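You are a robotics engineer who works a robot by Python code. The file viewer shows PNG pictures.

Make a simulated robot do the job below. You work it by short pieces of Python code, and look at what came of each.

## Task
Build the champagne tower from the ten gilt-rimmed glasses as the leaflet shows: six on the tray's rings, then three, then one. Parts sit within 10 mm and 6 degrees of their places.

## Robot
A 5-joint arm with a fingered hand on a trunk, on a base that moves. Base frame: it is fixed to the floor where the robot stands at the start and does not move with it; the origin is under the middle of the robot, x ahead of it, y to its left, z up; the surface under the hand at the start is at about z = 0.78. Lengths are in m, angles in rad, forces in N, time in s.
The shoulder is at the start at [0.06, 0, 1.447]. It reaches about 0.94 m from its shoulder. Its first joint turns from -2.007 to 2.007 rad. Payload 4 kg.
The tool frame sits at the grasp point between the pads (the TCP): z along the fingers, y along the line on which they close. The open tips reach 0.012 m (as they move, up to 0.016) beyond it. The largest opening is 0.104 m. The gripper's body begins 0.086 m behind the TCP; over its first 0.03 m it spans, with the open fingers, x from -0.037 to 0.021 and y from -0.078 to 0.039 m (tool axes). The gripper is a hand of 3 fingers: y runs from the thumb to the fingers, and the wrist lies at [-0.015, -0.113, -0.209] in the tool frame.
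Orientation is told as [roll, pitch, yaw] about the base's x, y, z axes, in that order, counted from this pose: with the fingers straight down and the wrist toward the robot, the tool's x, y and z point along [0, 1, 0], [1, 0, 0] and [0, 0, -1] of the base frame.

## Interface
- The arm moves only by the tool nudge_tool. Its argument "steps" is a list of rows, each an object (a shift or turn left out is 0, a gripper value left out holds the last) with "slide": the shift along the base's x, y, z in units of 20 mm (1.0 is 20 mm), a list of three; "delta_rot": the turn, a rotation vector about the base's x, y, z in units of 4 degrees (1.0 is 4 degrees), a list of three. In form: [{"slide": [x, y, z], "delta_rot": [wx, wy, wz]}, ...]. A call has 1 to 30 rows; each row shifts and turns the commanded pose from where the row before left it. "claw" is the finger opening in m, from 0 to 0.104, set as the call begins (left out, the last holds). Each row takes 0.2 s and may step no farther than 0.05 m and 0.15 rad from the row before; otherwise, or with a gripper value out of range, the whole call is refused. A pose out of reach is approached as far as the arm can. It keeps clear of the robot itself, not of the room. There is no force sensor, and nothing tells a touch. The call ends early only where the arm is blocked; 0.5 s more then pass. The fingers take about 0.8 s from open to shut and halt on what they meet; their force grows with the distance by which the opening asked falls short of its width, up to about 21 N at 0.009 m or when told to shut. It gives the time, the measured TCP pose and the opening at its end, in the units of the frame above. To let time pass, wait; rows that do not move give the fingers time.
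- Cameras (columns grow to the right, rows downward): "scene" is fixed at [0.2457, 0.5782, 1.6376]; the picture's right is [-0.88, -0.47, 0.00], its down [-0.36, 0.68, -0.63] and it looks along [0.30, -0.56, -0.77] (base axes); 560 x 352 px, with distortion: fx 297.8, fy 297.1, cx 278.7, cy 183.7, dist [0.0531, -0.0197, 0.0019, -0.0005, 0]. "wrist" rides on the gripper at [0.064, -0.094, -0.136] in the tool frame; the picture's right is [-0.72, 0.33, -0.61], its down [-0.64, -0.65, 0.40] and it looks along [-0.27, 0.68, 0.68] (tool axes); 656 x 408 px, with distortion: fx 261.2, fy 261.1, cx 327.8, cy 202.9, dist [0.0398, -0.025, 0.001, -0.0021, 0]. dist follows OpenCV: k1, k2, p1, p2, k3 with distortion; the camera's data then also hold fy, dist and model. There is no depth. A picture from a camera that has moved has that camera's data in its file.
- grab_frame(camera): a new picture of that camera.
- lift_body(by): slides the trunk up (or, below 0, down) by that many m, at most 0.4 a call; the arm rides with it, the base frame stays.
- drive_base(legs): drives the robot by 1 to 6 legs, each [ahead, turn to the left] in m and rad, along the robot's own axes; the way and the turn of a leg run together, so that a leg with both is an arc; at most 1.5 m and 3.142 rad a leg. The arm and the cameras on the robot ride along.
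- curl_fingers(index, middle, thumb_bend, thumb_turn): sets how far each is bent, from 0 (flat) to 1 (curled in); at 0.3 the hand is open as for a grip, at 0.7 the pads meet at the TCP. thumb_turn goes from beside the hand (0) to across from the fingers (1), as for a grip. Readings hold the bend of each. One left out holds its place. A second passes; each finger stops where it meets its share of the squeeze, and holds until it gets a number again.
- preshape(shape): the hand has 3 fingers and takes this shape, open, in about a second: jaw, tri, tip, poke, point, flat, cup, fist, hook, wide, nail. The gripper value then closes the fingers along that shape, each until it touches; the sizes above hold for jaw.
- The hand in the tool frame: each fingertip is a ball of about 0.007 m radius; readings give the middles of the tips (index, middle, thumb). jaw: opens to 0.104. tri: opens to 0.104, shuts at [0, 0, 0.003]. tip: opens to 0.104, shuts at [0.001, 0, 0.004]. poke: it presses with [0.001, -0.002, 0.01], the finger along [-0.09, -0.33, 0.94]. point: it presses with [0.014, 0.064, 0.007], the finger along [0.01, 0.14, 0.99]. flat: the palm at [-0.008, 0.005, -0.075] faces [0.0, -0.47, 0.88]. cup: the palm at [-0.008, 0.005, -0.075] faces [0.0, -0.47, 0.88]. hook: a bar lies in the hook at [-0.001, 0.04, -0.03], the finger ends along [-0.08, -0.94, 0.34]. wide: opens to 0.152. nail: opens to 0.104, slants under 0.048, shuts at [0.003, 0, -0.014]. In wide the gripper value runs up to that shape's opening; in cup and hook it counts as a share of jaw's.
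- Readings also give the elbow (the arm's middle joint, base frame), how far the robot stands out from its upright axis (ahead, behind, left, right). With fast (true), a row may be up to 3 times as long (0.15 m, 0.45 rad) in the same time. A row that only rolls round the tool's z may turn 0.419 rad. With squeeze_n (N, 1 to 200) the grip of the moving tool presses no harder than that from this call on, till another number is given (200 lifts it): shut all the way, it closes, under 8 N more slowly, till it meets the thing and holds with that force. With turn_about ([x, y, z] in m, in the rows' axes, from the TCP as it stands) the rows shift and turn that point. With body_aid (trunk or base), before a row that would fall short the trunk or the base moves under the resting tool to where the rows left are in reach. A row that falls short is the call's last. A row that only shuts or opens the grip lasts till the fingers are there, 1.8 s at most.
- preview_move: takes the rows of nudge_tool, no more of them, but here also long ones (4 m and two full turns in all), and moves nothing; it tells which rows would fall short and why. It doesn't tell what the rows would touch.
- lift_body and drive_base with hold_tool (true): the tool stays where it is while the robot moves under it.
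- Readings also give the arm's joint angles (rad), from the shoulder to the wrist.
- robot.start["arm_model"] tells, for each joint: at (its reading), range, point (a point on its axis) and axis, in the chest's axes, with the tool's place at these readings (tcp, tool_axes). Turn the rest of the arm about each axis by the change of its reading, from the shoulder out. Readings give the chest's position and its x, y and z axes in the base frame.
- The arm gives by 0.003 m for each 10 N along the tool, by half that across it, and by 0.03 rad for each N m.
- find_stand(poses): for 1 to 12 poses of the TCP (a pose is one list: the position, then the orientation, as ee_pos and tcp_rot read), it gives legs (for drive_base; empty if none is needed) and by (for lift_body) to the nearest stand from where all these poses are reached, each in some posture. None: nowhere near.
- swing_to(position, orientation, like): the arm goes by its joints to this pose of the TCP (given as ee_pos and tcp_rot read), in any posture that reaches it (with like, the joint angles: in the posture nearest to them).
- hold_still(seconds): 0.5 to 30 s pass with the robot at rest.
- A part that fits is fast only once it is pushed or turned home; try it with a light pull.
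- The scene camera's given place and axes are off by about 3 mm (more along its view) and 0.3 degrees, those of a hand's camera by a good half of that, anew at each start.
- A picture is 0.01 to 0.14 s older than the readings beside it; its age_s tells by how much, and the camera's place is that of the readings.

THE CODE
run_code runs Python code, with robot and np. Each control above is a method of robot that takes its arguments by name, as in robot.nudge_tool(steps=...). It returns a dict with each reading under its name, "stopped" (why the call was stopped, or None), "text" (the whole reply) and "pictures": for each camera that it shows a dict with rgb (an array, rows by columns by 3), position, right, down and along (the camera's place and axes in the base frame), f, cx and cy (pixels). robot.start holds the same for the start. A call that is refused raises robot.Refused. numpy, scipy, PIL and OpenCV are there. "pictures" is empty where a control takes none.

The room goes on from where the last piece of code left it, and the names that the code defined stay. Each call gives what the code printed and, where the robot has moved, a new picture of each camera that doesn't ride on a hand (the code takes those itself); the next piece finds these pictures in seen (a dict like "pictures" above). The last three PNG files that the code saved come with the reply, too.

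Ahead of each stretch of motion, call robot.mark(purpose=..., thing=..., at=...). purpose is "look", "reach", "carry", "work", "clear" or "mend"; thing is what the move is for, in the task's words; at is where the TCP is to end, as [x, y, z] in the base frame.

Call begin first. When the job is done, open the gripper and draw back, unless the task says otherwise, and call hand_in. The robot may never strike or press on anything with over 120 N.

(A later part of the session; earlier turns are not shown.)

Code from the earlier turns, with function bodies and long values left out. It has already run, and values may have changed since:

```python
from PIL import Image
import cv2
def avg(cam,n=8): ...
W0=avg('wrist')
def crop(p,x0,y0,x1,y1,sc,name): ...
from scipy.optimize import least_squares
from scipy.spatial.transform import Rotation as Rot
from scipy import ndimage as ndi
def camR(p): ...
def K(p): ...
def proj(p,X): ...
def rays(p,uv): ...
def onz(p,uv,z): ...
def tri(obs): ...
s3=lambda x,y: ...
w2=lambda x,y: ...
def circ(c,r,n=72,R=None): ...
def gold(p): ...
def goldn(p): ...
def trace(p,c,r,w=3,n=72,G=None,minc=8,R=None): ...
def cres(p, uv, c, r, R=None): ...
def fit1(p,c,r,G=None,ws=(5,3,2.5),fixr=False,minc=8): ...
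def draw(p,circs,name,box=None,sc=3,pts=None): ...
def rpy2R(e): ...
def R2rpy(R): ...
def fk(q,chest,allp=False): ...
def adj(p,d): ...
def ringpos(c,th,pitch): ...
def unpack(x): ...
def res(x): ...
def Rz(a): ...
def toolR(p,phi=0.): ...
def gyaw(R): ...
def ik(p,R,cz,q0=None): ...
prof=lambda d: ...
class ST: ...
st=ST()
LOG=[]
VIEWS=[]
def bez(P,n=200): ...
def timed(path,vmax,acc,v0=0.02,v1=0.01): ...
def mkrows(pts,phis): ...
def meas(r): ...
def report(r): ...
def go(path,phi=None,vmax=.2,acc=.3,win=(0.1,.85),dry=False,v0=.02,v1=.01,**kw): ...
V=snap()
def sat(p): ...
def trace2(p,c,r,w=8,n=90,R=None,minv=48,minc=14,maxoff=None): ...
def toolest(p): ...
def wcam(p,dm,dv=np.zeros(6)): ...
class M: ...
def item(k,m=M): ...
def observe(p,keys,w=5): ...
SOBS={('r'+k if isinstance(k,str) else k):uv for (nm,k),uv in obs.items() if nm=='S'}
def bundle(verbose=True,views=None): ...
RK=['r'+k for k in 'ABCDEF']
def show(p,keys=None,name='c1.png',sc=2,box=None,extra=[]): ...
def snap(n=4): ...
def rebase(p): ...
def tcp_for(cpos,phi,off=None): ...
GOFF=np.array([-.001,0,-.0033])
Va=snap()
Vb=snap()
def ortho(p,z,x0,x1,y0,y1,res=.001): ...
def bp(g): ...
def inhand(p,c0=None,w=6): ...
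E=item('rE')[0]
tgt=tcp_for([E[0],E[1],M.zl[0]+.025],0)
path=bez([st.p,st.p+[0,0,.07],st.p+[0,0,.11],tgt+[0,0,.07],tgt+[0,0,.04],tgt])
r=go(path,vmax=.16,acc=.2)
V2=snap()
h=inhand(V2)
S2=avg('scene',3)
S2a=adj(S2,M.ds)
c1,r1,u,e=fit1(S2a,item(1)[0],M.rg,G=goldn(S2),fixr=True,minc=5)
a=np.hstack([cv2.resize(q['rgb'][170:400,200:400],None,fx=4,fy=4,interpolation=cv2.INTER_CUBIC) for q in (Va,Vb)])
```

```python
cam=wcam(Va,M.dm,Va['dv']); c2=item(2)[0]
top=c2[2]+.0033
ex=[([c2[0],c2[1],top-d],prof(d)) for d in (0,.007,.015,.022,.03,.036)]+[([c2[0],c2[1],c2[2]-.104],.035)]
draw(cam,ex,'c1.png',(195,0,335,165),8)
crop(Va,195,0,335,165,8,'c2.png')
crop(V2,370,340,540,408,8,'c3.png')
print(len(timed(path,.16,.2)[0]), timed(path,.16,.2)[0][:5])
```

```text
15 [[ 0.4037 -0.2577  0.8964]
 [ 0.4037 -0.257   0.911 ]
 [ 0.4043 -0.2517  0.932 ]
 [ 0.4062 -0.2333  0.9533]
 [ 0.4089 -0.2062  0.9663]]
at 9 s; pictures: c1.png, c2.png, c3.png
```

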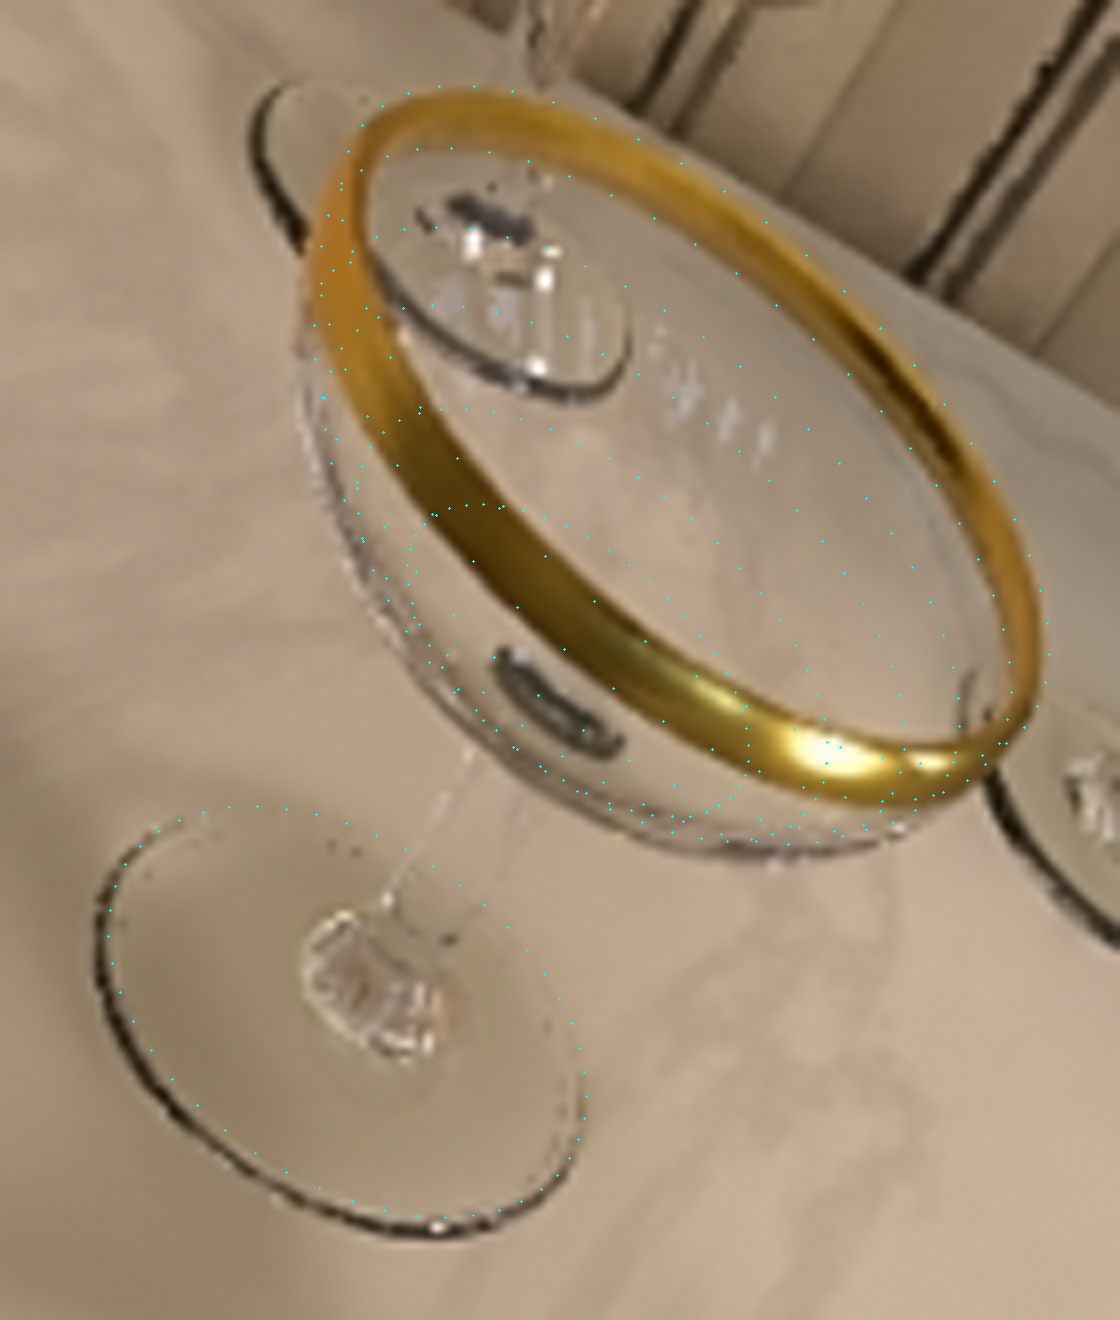

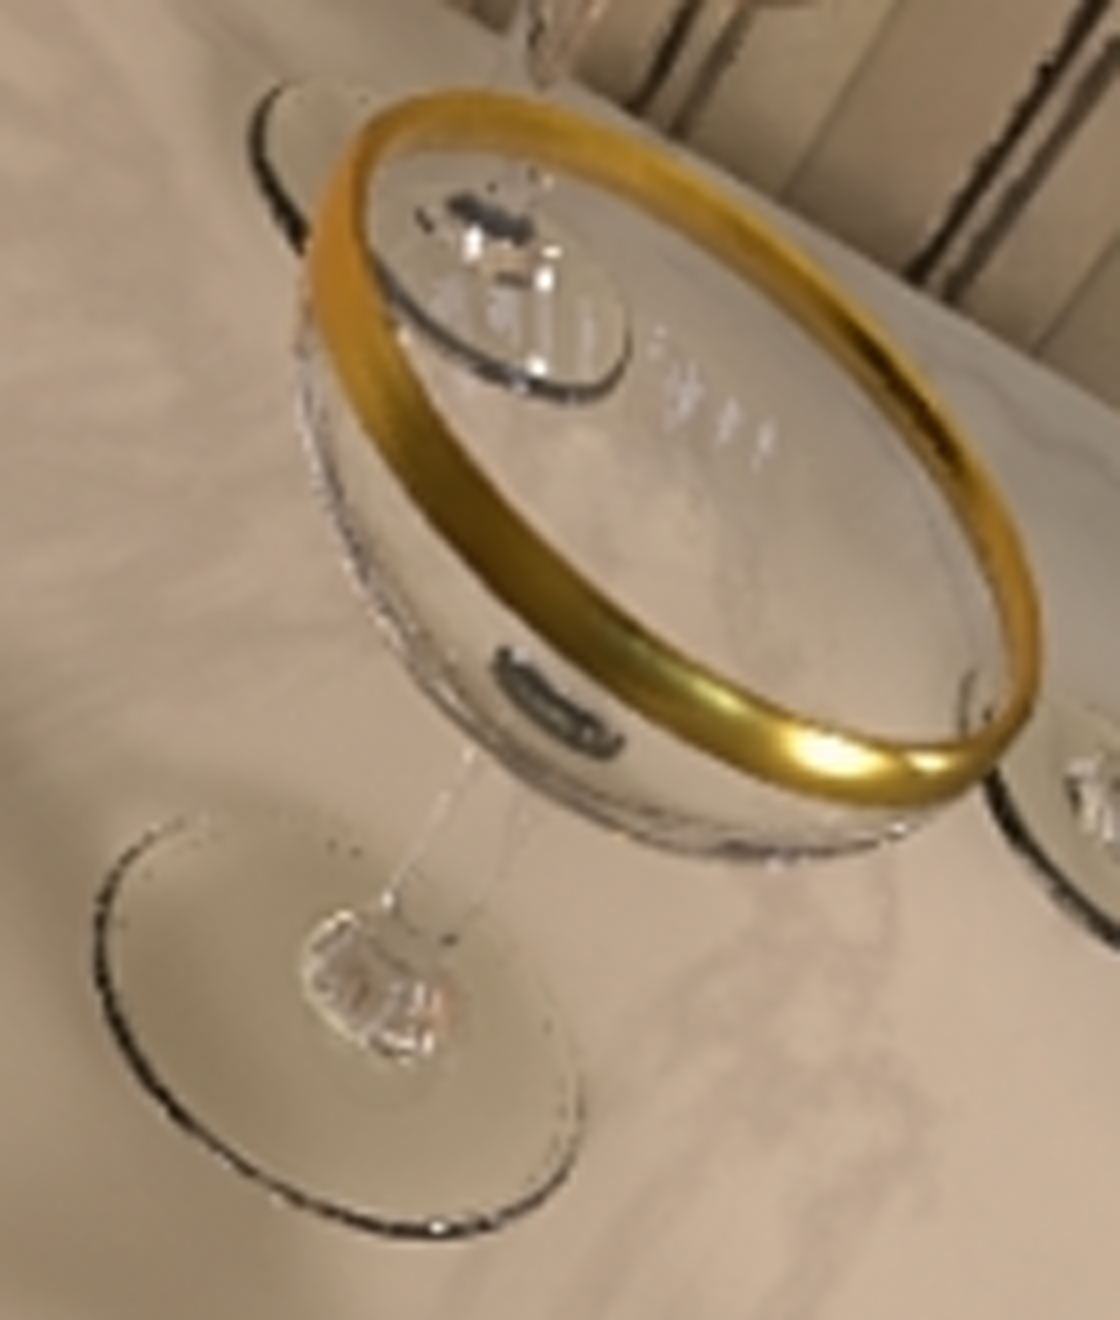

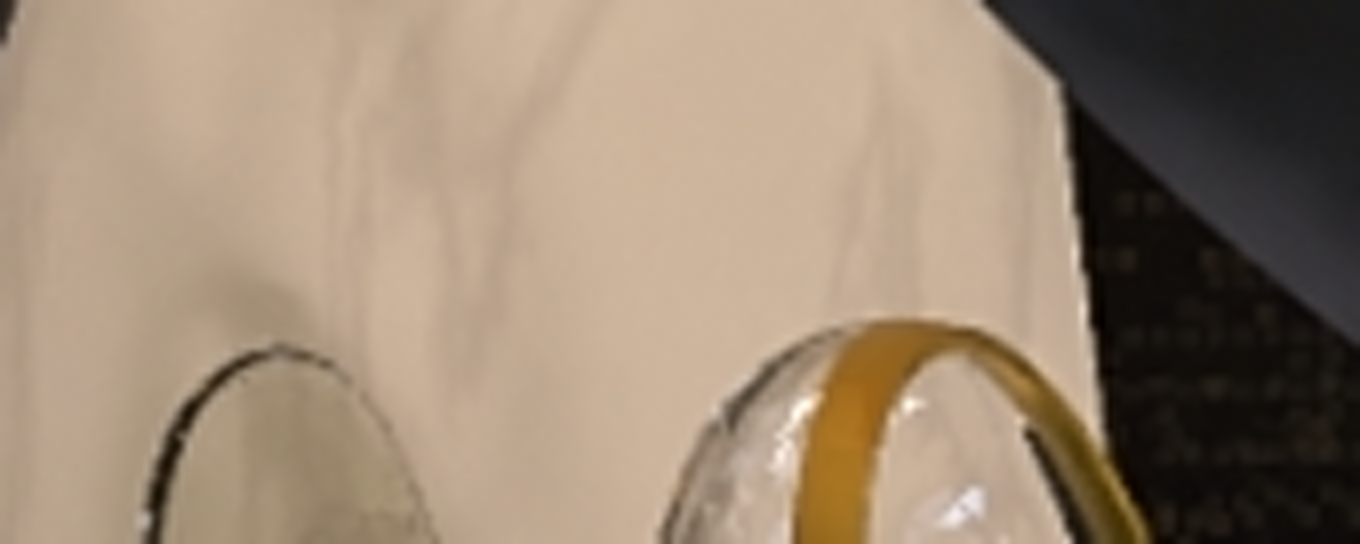

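```python
# the glass has a new place: keep the old sightings under another name
def retire(k):
    n=f'old{k}_{len(VIEWS)}'; M.G[n]=list(M.G[k])
    for p in VIEWS:
        if k in p.get('obs',{}): p['obs'][n]=p['obs'].pop(k)
    if k in SOBS: SOBS[n]=SOBS.pop(k)
retire(1); M.G[1]=[c1[0],c1[1],-1]
rebase(V2)
GOFF=np.array([-.001,0,-.0113])
tgt=tcp_for(item(1)[0],0); hov=tgt+[0,0,.045]
robot.mark(purpose='mend',thing='first glass, which slipped from the grip',at=tgt.tolist())
r=go(bez([st.p,st.p+[0,-.03,.06],hov+[0,0,.07],hov]),claw=.104,squeeze_n=14)
V3=snap(); observe(V3,RK+[1,2,3,4,6],w=7); bundle(); observe(V3,RK+[1,2,3,4,6]); bundle()
show(V3)
print((item(1)[0]-V3['ep']-V3['dv'][:3])@V3['eR'])
```

```text
t 11.4 pos [ 0.4141 -0.2525  0.926 ] err mm [ 1.2 -1.6  0.3] rot err deg [-0.06  0.12 -0.23] w 0.0984 stop None chest [0.0011, 0.0005, 1.4466]
ds [-0.0002 -0.0002 -0.0009  0.0076 -0.0004  0.0002] dm [-0.0011 -0.0007  0.0014  0.0013  0.0043  0.0022] 
tray [0.4852 0.0094 0.7907] [0.0012 0.001  0.0016] 0.0119 pitch 0.0938 rr 0.0382 rg 0.0433 zl {-1: np.float64(0.8915), 0: np.float64(0.8962), 1: np.float64(1.0052), 2: np.float64(1.1142)} [0.0015 0.0043 0.0059 0.0091] rms 0.29423211180311243
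{1: [0.4135, -0.2514], 2: [0.584, -0.2583], 3: [0.776, -0.29], 4: [0.6985, -0.4366], 5: [0.7423, -0.1], 6: [0.3807, -0.39], 7: [0.553, 0.2737], 8: [0.4039, 0.2573], 9: [0.5719, 0.4196], 10: [0.4122, 0.4039], 'old1_5': [0.4033, -0.2598]}
dv [[ 0.0003 -0.0001  0.      0.0002 -0.0018  0.    ]
 [-0.0005  0.      0.0002  0.0001  0.      0.0001]]
ds [-0.0002 -0.0002 -0.0009  0.0076 -0.0004  0.0002] dm [-0.0011 -0.0007  0.0014  0.0012  0.0043  0.0022] 
tray [0.4853 0.0094 0.7907] [0.0012 0.001  0.0016] 0.0119 pitch 0.0938 rr 0.0382 rg 0.0433 zl {-1: np.float64(0.8915), 0: np.float64(0.8962), 1: np.float64(1.0052), 2: np.float64(1.1142)} [0.0015 0.0043 0.0059 0.0091] rms 0.29186077736801336
{1: [0.4135, -0.2514], 2: [0.584, -0.2583], 3: [0.776, -0.2899], 4: [0.6986, -0.4366], 5: [0.7423, -0.0999], 6: [0.3807, -0.39], 7: [0.553, 0.2737], 8: [0.4039, 0.2573], 9: [0.5719, 0.4196], 10: [0.4122, 0.404], 'old1_5': [0.4033, -0.2598]}
dv [[ 0.0003 -0.0001  0.      0.0002 -0.0017  0.    ]
 [-0.0005  0.      0.0002  0.0002 -0.0001  0.0001]]
[0.0003 0.     0.0347]
at 11 s; pictures: scene, c1.png
```

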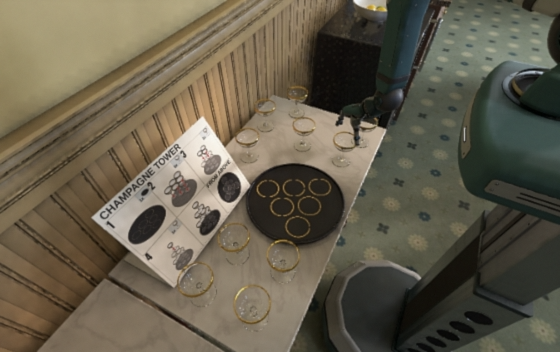

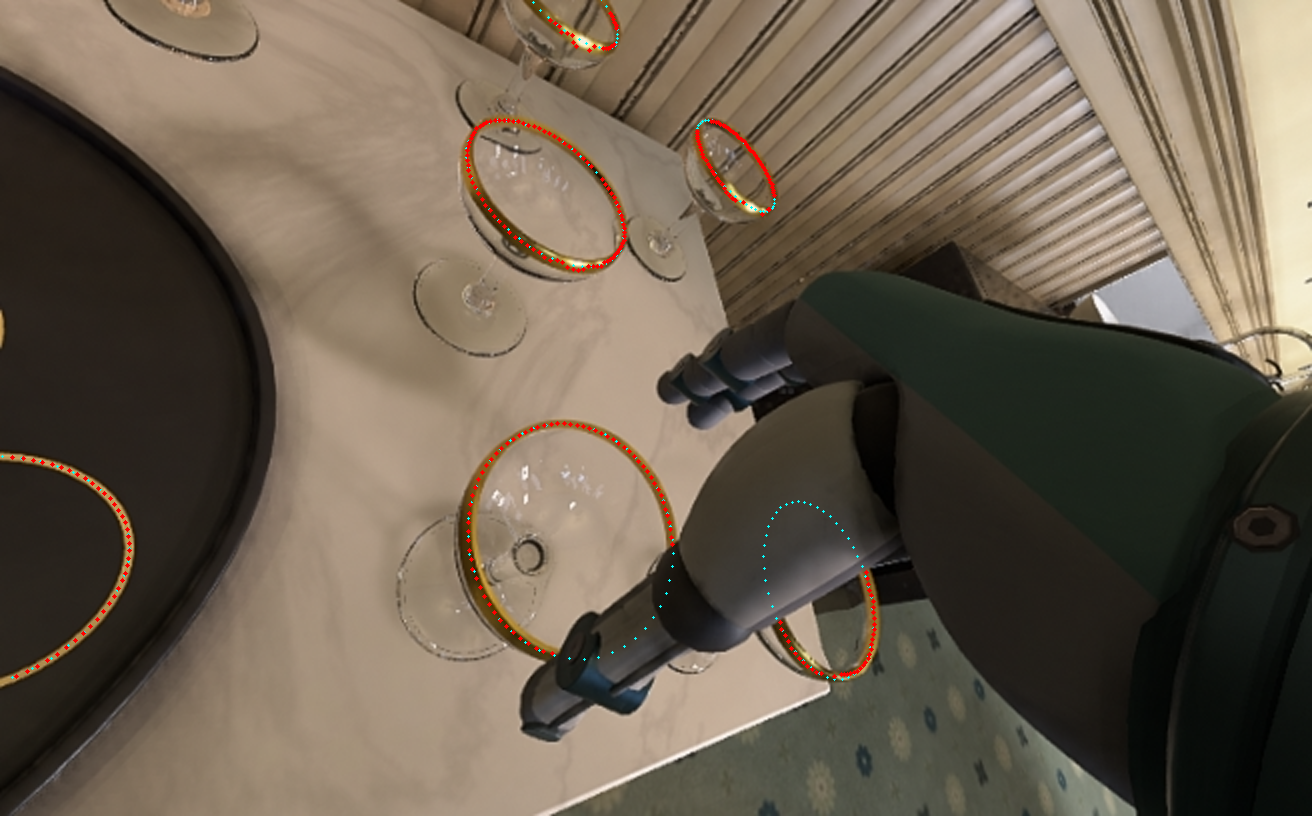

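```python
rebase(V3)
tgt=tcp_for(item(1)[0],0); print(tgt)
r=go(bez([st.p,[tgt[0],tgt[1],st.p[2]-.015],[tgt[0],tgt[1],tgt[2]+.01],tgt]),vmax=.08,acc=.2)
Va=snap(); Va['dv']=V3['dv']*.5; inhand(Va)
r=robot.nudge_tool(steps=[{}],claw=0,squeeze_n=14); report(r); print(r['fingertips'],r['bend'])
Vb=snap(); Vb['ep'],Vb['eR'],Vb['dv']=Va['ep'],Va['eR'],Va['dv']; inhand(Vb)
def side(vs,name='c3.png',box=(200,150,410,400),sc=4):
    x0,y0,x1,y1=box
    Image.fromarray(np.hstack([cv2.resize(q['rgb'][y0:y1,x0:x1],None,fx=sc,fy=sc,interpolation=cv2.INTER_CUBIC) for q in vs])).save(name)
side([Va,Vb])
```

```text
[ 0.4142 -0.2506  0.8802]
t 12.7 pos [ 0.4142 -0.2514  0.8806] err mm [ 0.  -0.8  0.4] rot err deg [ 0.13 -0.02 -0.2 ] w 0.0984 stop None chest [0.0011, 0.0006, 1.4466]
band world [ 0.4132 -0.2515  0.891 ] tool mm [ -0.6   0.2 -10.2] n 51 rms 0.55
t 13.6 pos [ 0.4139 -0.2512  0.8805] err mm [-0.3 -0.6  0.3] rot err deg [ 0.13 -0.02 -0.2 ] w 0.0927 stop None chest [0.0011, 0.0006, 1.4466]
[[0.0059, 0.0549, 0.0039], [-0.0114, 0.0484, 0.0039], [0.0002, -0.0547, 0.0033]] [0.32, 0.37, 0.34, 0.98]
band world [ 0.4102 -0.2498  0.8919] tool mm [ -1.   -3.2 -11. ] n 53 rms 0.24
at 14 s; pictures: scene, c3.png
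```

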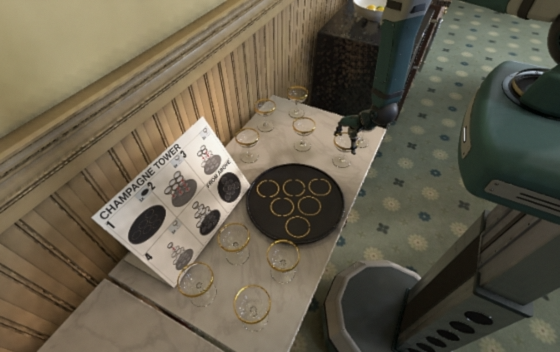

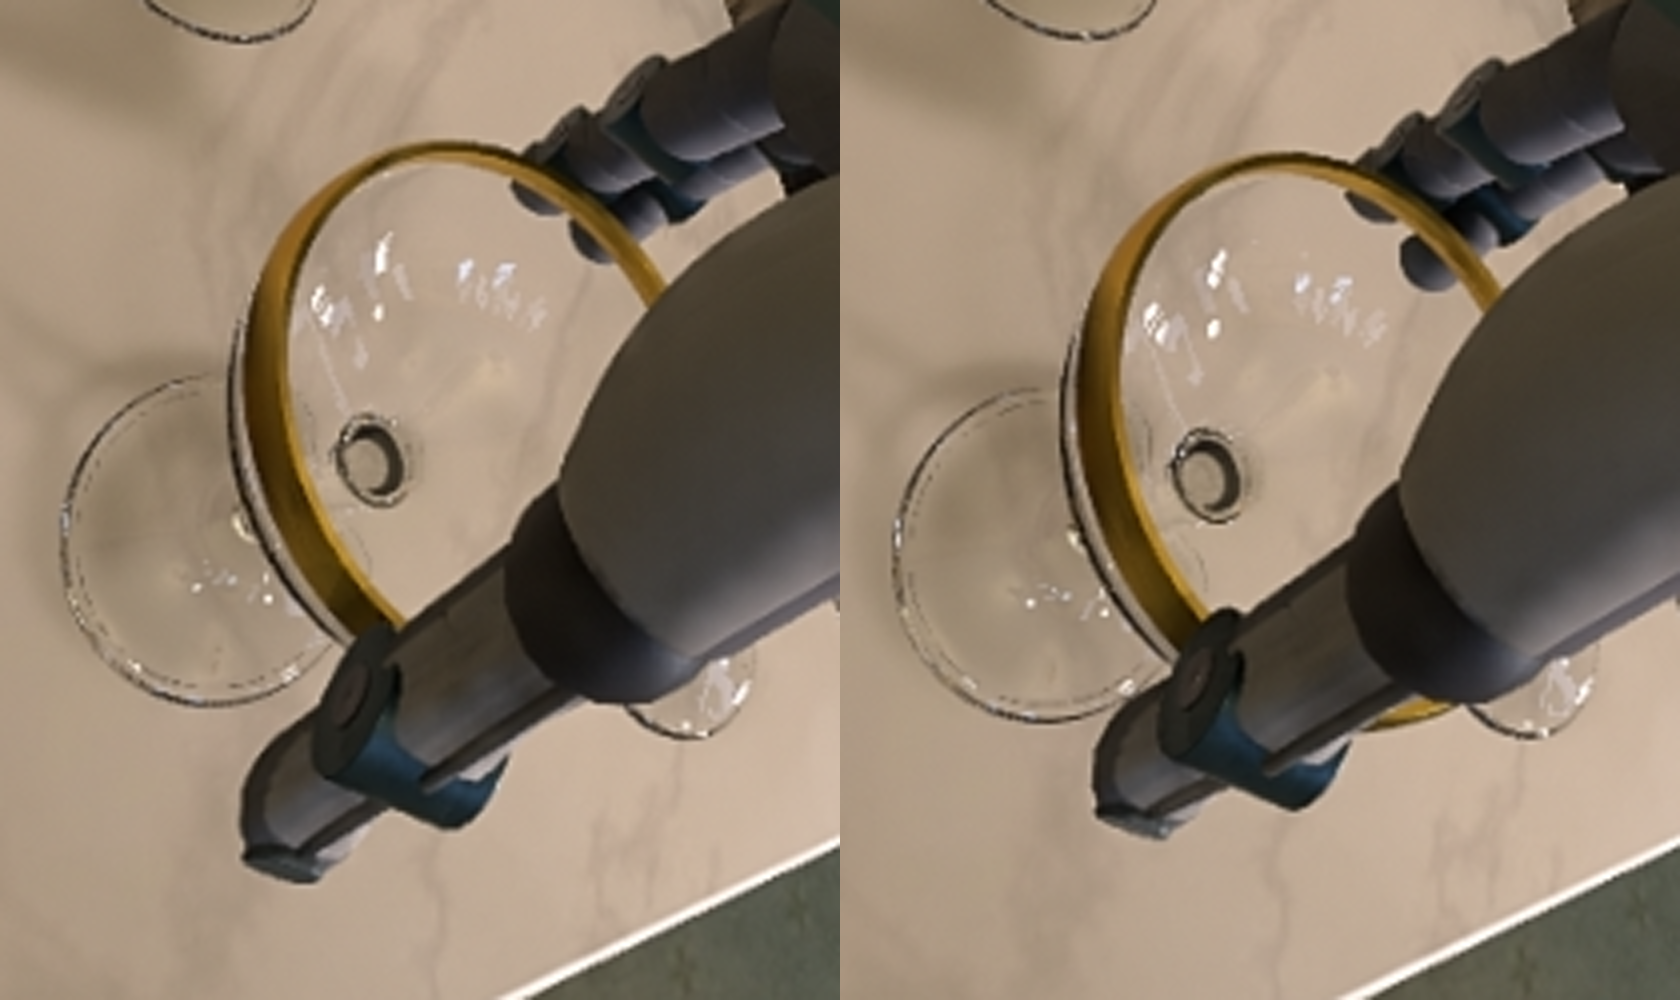

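```python
for q in LOG[-3:]: print(q['fingertips'],q['bend'],q['gripper_width'])
print(LOG[-1]['text'])
r=robot.hold_still(seconds=.5); report(r); print(r['fingertips'],r['bend'])
Vc=snap(); Vc['ep'],Vc['eR'],Vc['dv']=Va['ep'],Va['eR'],Va['dv']; inhand(Vc)
side([Vb,Vc])
S3=avg('scene',3); crop(S3,315,95,395,175,12,'c1.png')
```

```text
[[0.0055, 0.0574, 0.0031], [-0.0108, 0.0586, 0.0036], [0.0001, -0.0592, 0.0022]] [0.31, 0.3, 0.33, 0.98] 0.0984
[[0.0055, 0.0574, 0.0031], [-0.0108, 0.0586, 0.0036], [0.0001, -0.0592, 0.0022]] [0.31, 0.3, 0.33, 0.98] 0.0984
[[0.0059, 0.0549, 0.0039], [-0.0114, 0.0484, 0.0039], [0.0002, -0.0547, 0.0033]] [0.32, 0.37, 0.34, 0.98] 0.0927
time_s: 13.6
ee_pos: [0.4139, -0.2512, 0.8805]
tcp_rot: [0.002, 0.001, -0.654]
gripper_width: 0.0927
shape: jaw
bend: [0.32, 0.37, 0.34, 0.98]
fingertips: [[0.0059, 0.0549, 0.0039], [-0.0114, 0.0484, 0.0039], [0.0002, -0.0547, 0.0033]]
joint angles: [0.653, 1.463, 0.0, 1.843, 0.0, -0.808, 0.002]
elbow: [0.3275, -0.2059, 1.4459]
joints allow a turn about the tool's z of: [0.0, 0.0]
trunk travel left (down, up): [-0.96, 0.03]
robot x, y, heading: [-0.0036, -0.0018, -0.002]
stands out: [0.472, 0.286, 0.326, 0.326]
chest position: [0.0011, 0.0006, 1.4466]
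chest axes: [[1.0, 0.0, 0.0], [0.0, 1.0, 0.0], [0.0, 0.0, 1.0]]
t 14.4 pos [ 0.414  -0.2511  0.8806] err mm [-0.2 -0.5  0.4] rot err deg [ 0.2   0.07 -0.2 ] w 0.0898 stop None chest [0.001, 0.0007, 1.4466]
[[0.0057, 0.0507, 0.0052], [-0.0104, 0.0451, 0.0037], [0.0001, -0.0517, 0.004]] [0.34, 0.41, 0.34, 0.98]
band world [ 0.4101 -0.2499  0.8913] tool mm [ -1.2  -3.2 -10.5] n 54 rms 0.21
scene std 0.5373758993877025
at 14 s; pictures: scene, c3.png, c1.png
```

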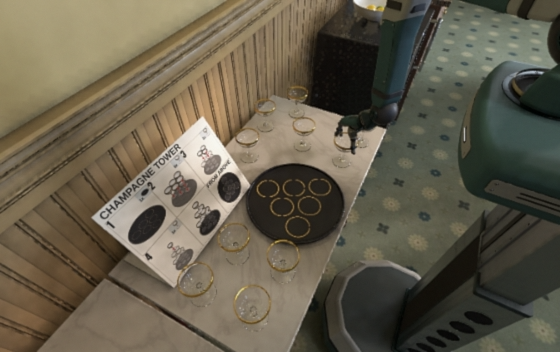

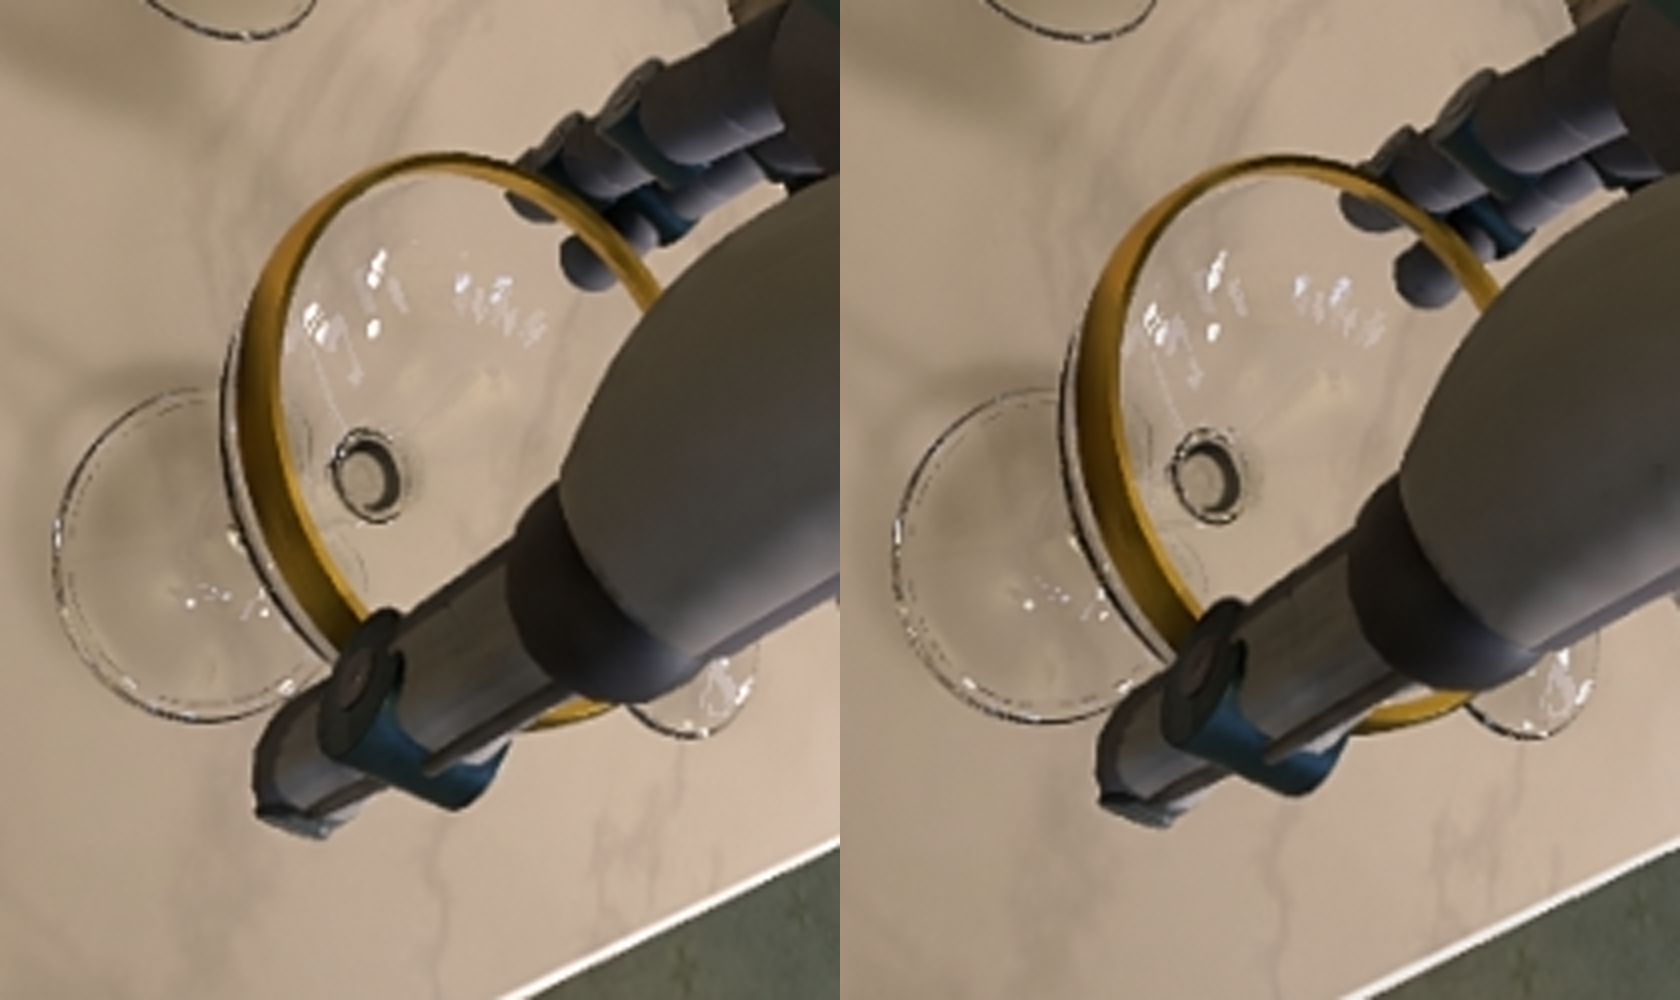

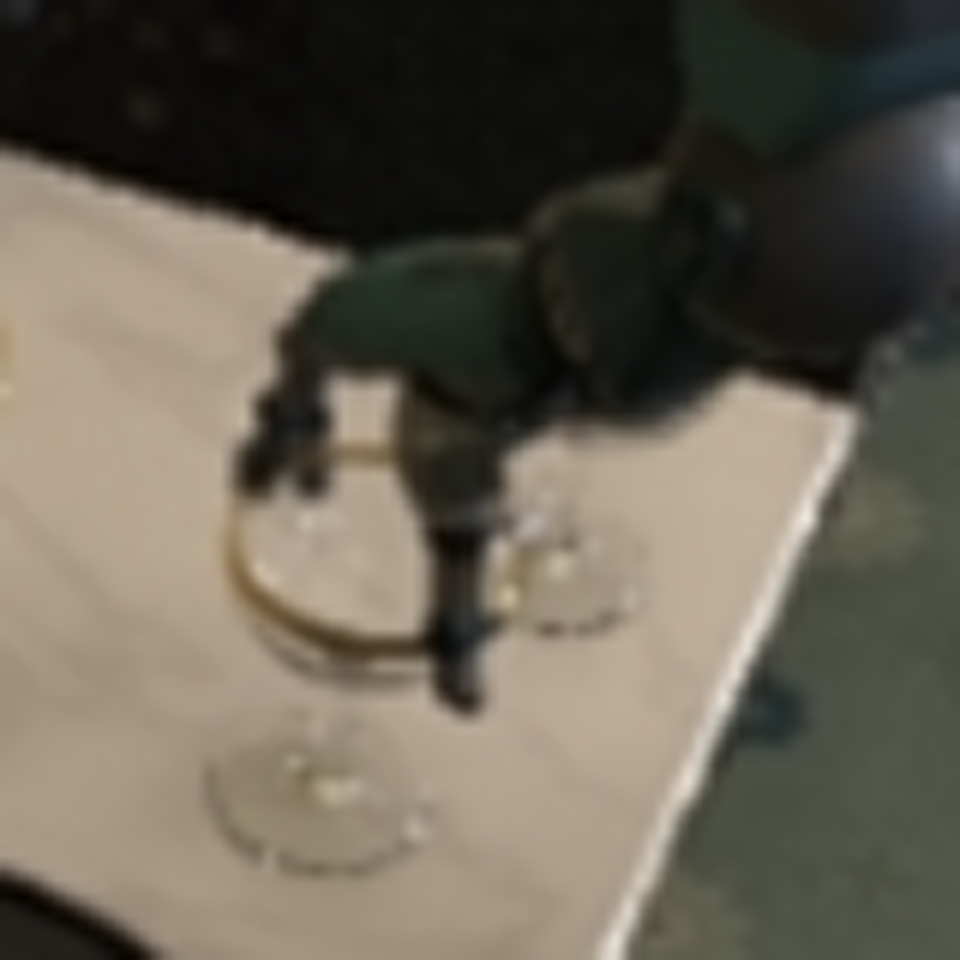

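```python
r=robot.hold_still(seconds=.7); report(r); print(r['fingertips'],r['bend'])
Vd=snap(); Vd['ep'],Vd['eR'],Vd['dv']=Va['ep'],Va['eR'],Va['dv']; inhand(Vd)
side([Vc,Vd],box=(290,160,400,260),sc=8)
```

```text
t 15.1 pos [ 0.4144 -0.2514  0.8803] err mm [ 0.2 -0.8  0.1] rot err deg [ 0.06 -0.12 -0.2 ] w 0.0875 stop None chest [0.0012, 0.0005, 1.4465]
[[0.0057, 0.0507, 0.0052], [-0.0113, 0.0437, 0.0037], [0.0002, -0.0486, 0.0041]] [0.34, 0.41, 0.36, 0.98]
band world [ 0.411  -0.2511  0.8916] tool mm [ -1.6  -1.8 -10.8] n 51 rms 0.3
at 15 s; pictures: scene, c3.png
```

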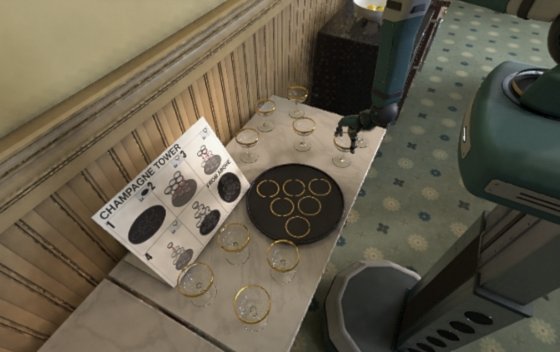

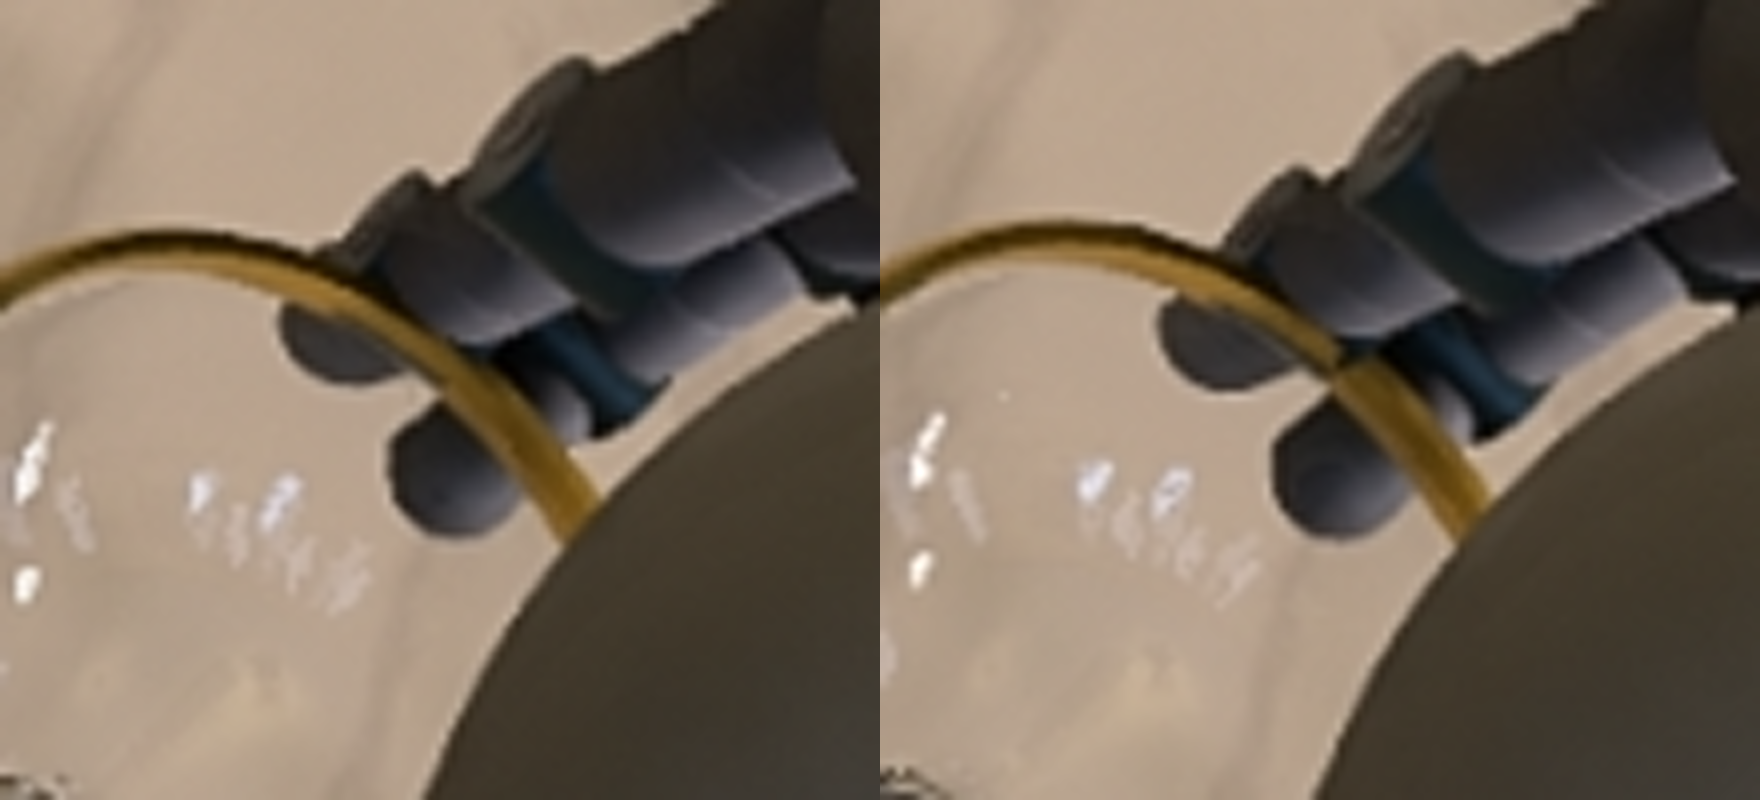

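```python
robot.mark(purpose='carry',thing='first glass to the near middle ring',at=tcp_for([*item('rE')[0][:2],M.zl[0]],0).tolist())
r=go(bez([st.p,st.p+[0,0,.02]]),vmax=.03,acc=.08,v0=.005); print(r['fingertips'],r['bend'])
Ve=snap(); observe(Ve,RK+[2,3,4,6]); bundle(False); inhand(Ve)
side([Vd,Ve])
```

```text
t 16.4 pos [ 0.4145 -0.2513  0.9014] err mm [ 0.3 -0.7  1.2] rot err deg [ 0.13 -0.02 -0.2 ] w 0.0874 stop None chest [0.0012, 0.0005, 1.4466]
[[0.0057, 0.0507, 0.0052], [-0.0118, 0.0439, 0.0045], [0.0002, -0.0486, 0.0041]] [0.35, 0.41, 0.36, 0.98]
band world [ 0.4112 -0.2504  0.9109] tool mm [ -1.6  -2.2 -10.8] n 51 rms 0.36
at 16 s; pictures: scene, c3.png
```

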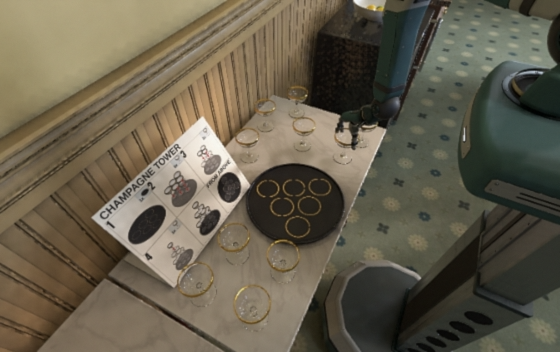

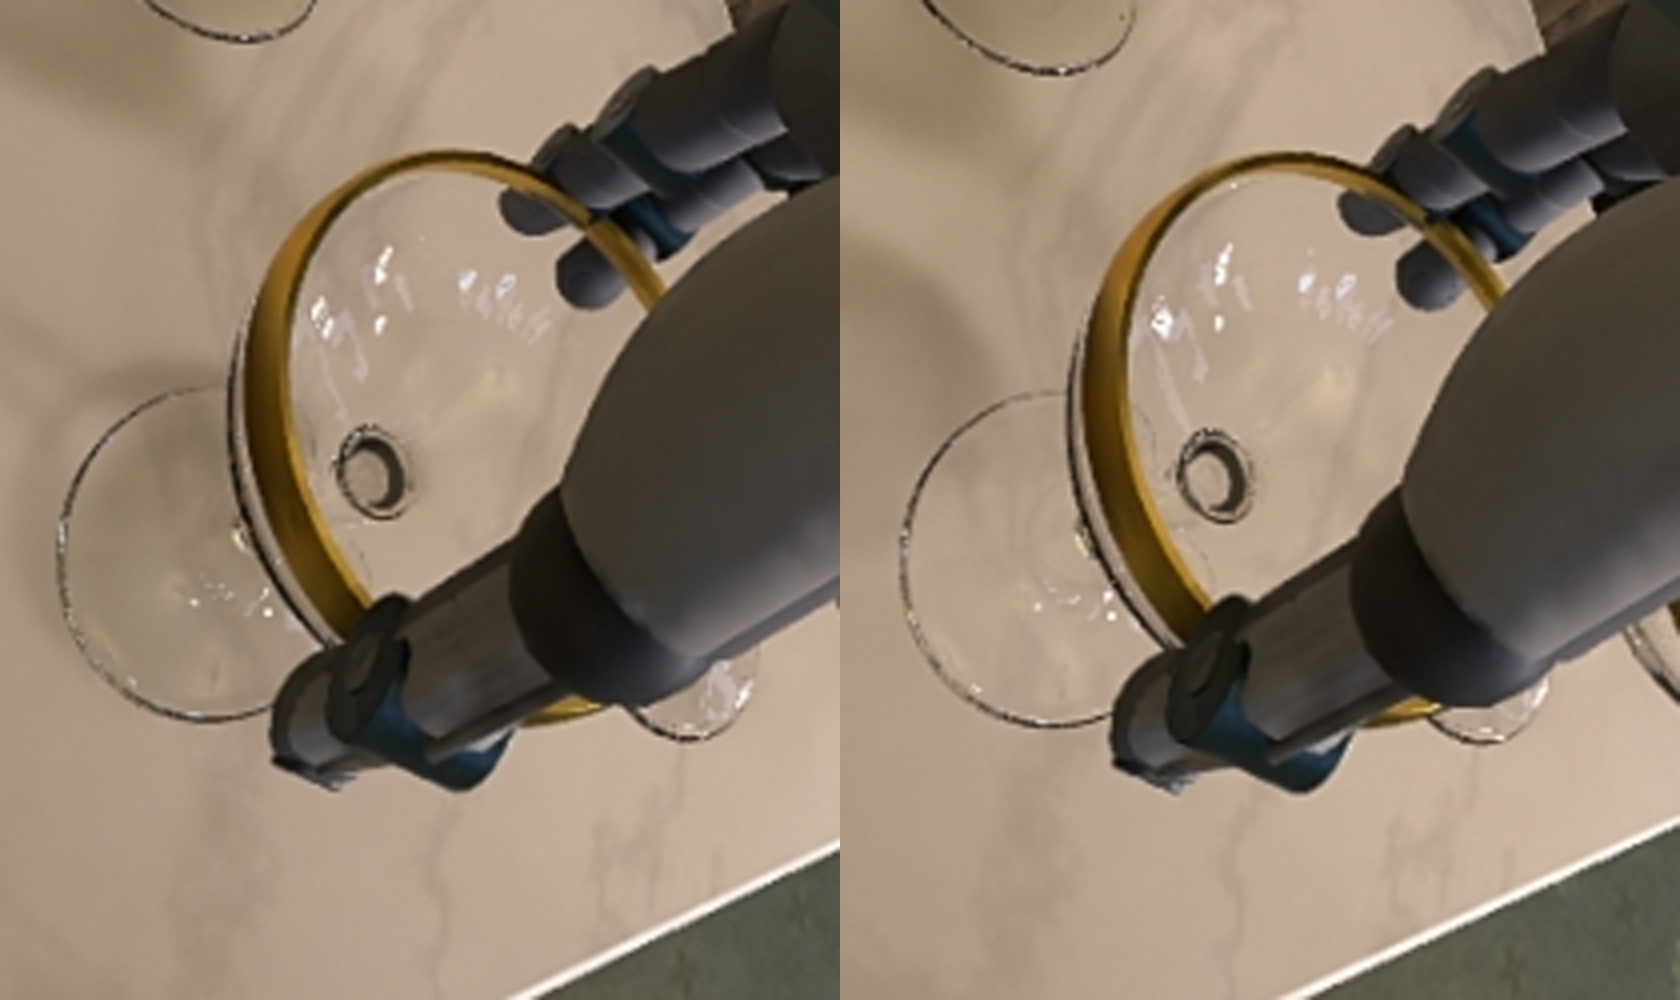

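```python
def footfit(p,band,dz=.105,rf=.0355,bright=False,w=5,verbose=True):
    cam=wcam(p,M.dm,p['dv']); g=p['rgbf'].mean(2)
    G=np.abs(g-ndi.median_filter(g,7)) 
    G=ndi.gaussian_filter(G,.5)
    c=np.array(band)-[0,0,dz]; BP=proj(cam,circ(band-[0,0,.012],.049,60)).astype(np.float32)
    for ww in (w+2,w,2.5):
        uv=trace(cam,c,rf,w=ww,G=G,minc=4,n=90)
        uv=np.array([q for q in uv if cv2.pointPolygonTest(BP.reshape(-1,1,2),(float(q[0]),float(q[1])),False)<0]).reshape(-1,2)
        if len(uv)<8: print('foot: too few'); return None
        o=least_squares(lambda x:cres(cam,uv,[x[0],x[1],c[2]],rf),c[:2],loss='cauchy',f_scale=.5,x_scale=.001); c[:2]=o.x
    if verbose: print('foot',c,'foot-band mm',np.round((c-band)[:2]*1e3,1),'n',len(uv),'med',round(np.median(np.abs(o.fun)),2))
    p['foot']=c; return c
for q in (Va,Vd,Ve): footfit(q,q['held'])
rebase(Ve)
E=item('rE')[0]
tgt=tcp_for([E[0],E[1],M.zl[0]+.02],0,Ve['heldoff'])
path=bez([st.p,st.p+[0,0,.04],st.p+[0,0.03,.06],tgt+[0,0,.06],tgt+[0,0,.03],tgt])
r=go(path,vmax=.15,acc=.15); print(r['fingertips'],r['bend'])
V2=snap(); observe(V2,['rF','rD','rA','rC']); bundle(); h=inhand(V2); f=footfit(V2,h)
show(V2,name='c1.png',sc=4,box=(60,100,460,408),extra=[(h,M.rg),(h-[0,0,.105],.0355)])
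print(h-item('rE')[0])
```

```text
foot [ 0.4127 -0.2501  0.786 ] foot-band mm [-0.5  1.4] n 48 med 0.08
foot [ 0.4099 -0.2493  0.7866] foot-band mm [-1.1  1.8] n 46 med 0.09
foot [ 0.4091 -0.2494  0.8059] foot-band mm [-2.  1.] n 45 med 0.09
t 19.9 pos [0.4322 0.01   0.9062] err mm [-1.  -0.3  0.4] rot err deg [ 0.06 -0.06 -0.13] w 0.0871 stop None chest [0.0012, 0.0007, 1.4466]
[[0.0059, 0.0505, 0.0055], [-0.0111, 0.0434, 0.0051], [-0.0012, -0.0504, 0.0024]] [0.35, 0.42, 0.36, 0.99]
ds [-0.0004 -0.0004 -0.0007  0.0075 -0.0006 -0.0003] dm [-0.0006 -0.0012  0.0011  0.0018  0.004   0.0017] 
tray [0.4852 0.0098 0.7916] [0.0012 0.0009 0.0015] 0.0113 pitch 0.0937 rr 0.0381 rg 0.0432 zl {-1: np.float64(0.8924), 0: np.float64(0.8971), 1: np.float64(1.0061), 2: np.float64(1.1151)} [0.0015 0.0043 0.0059 0.0091] rms 0.300154759982714
{1: [0.4134, -0.2507], 2: [0.5837, -0.2577], 3: [0.7754, -0.2894], 4: [0.698, -0.4358], 5: [0.7419, -0.0996], 6: [0.3804, -0.3891], 7: [0.553, 0.2738], 8: [0.404, 0.2575], 9: [0.5719, 0.4195], 10: [0.4124, 0.404], 'old1_5': [0.4032, -0.259]}
dv [[-0.0001  0.0001 -0.0009  0.      0.0007 -0.0002]
 [-0.0008  0.     -0.0002 -0.      0.0001 -0.0004]]
band world [0.4278 0.0092 0.9181] tool mm [ -1.5  -4.  -12.1] n 46 rms 0.36
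foot [0.4248 0.0134 0.8131] foot-band mm [-3.   4.1] n 44 med 0.65
[-0.0033  0.0001  0.1265]
at 20 s; pictures: scene, c1.png
```

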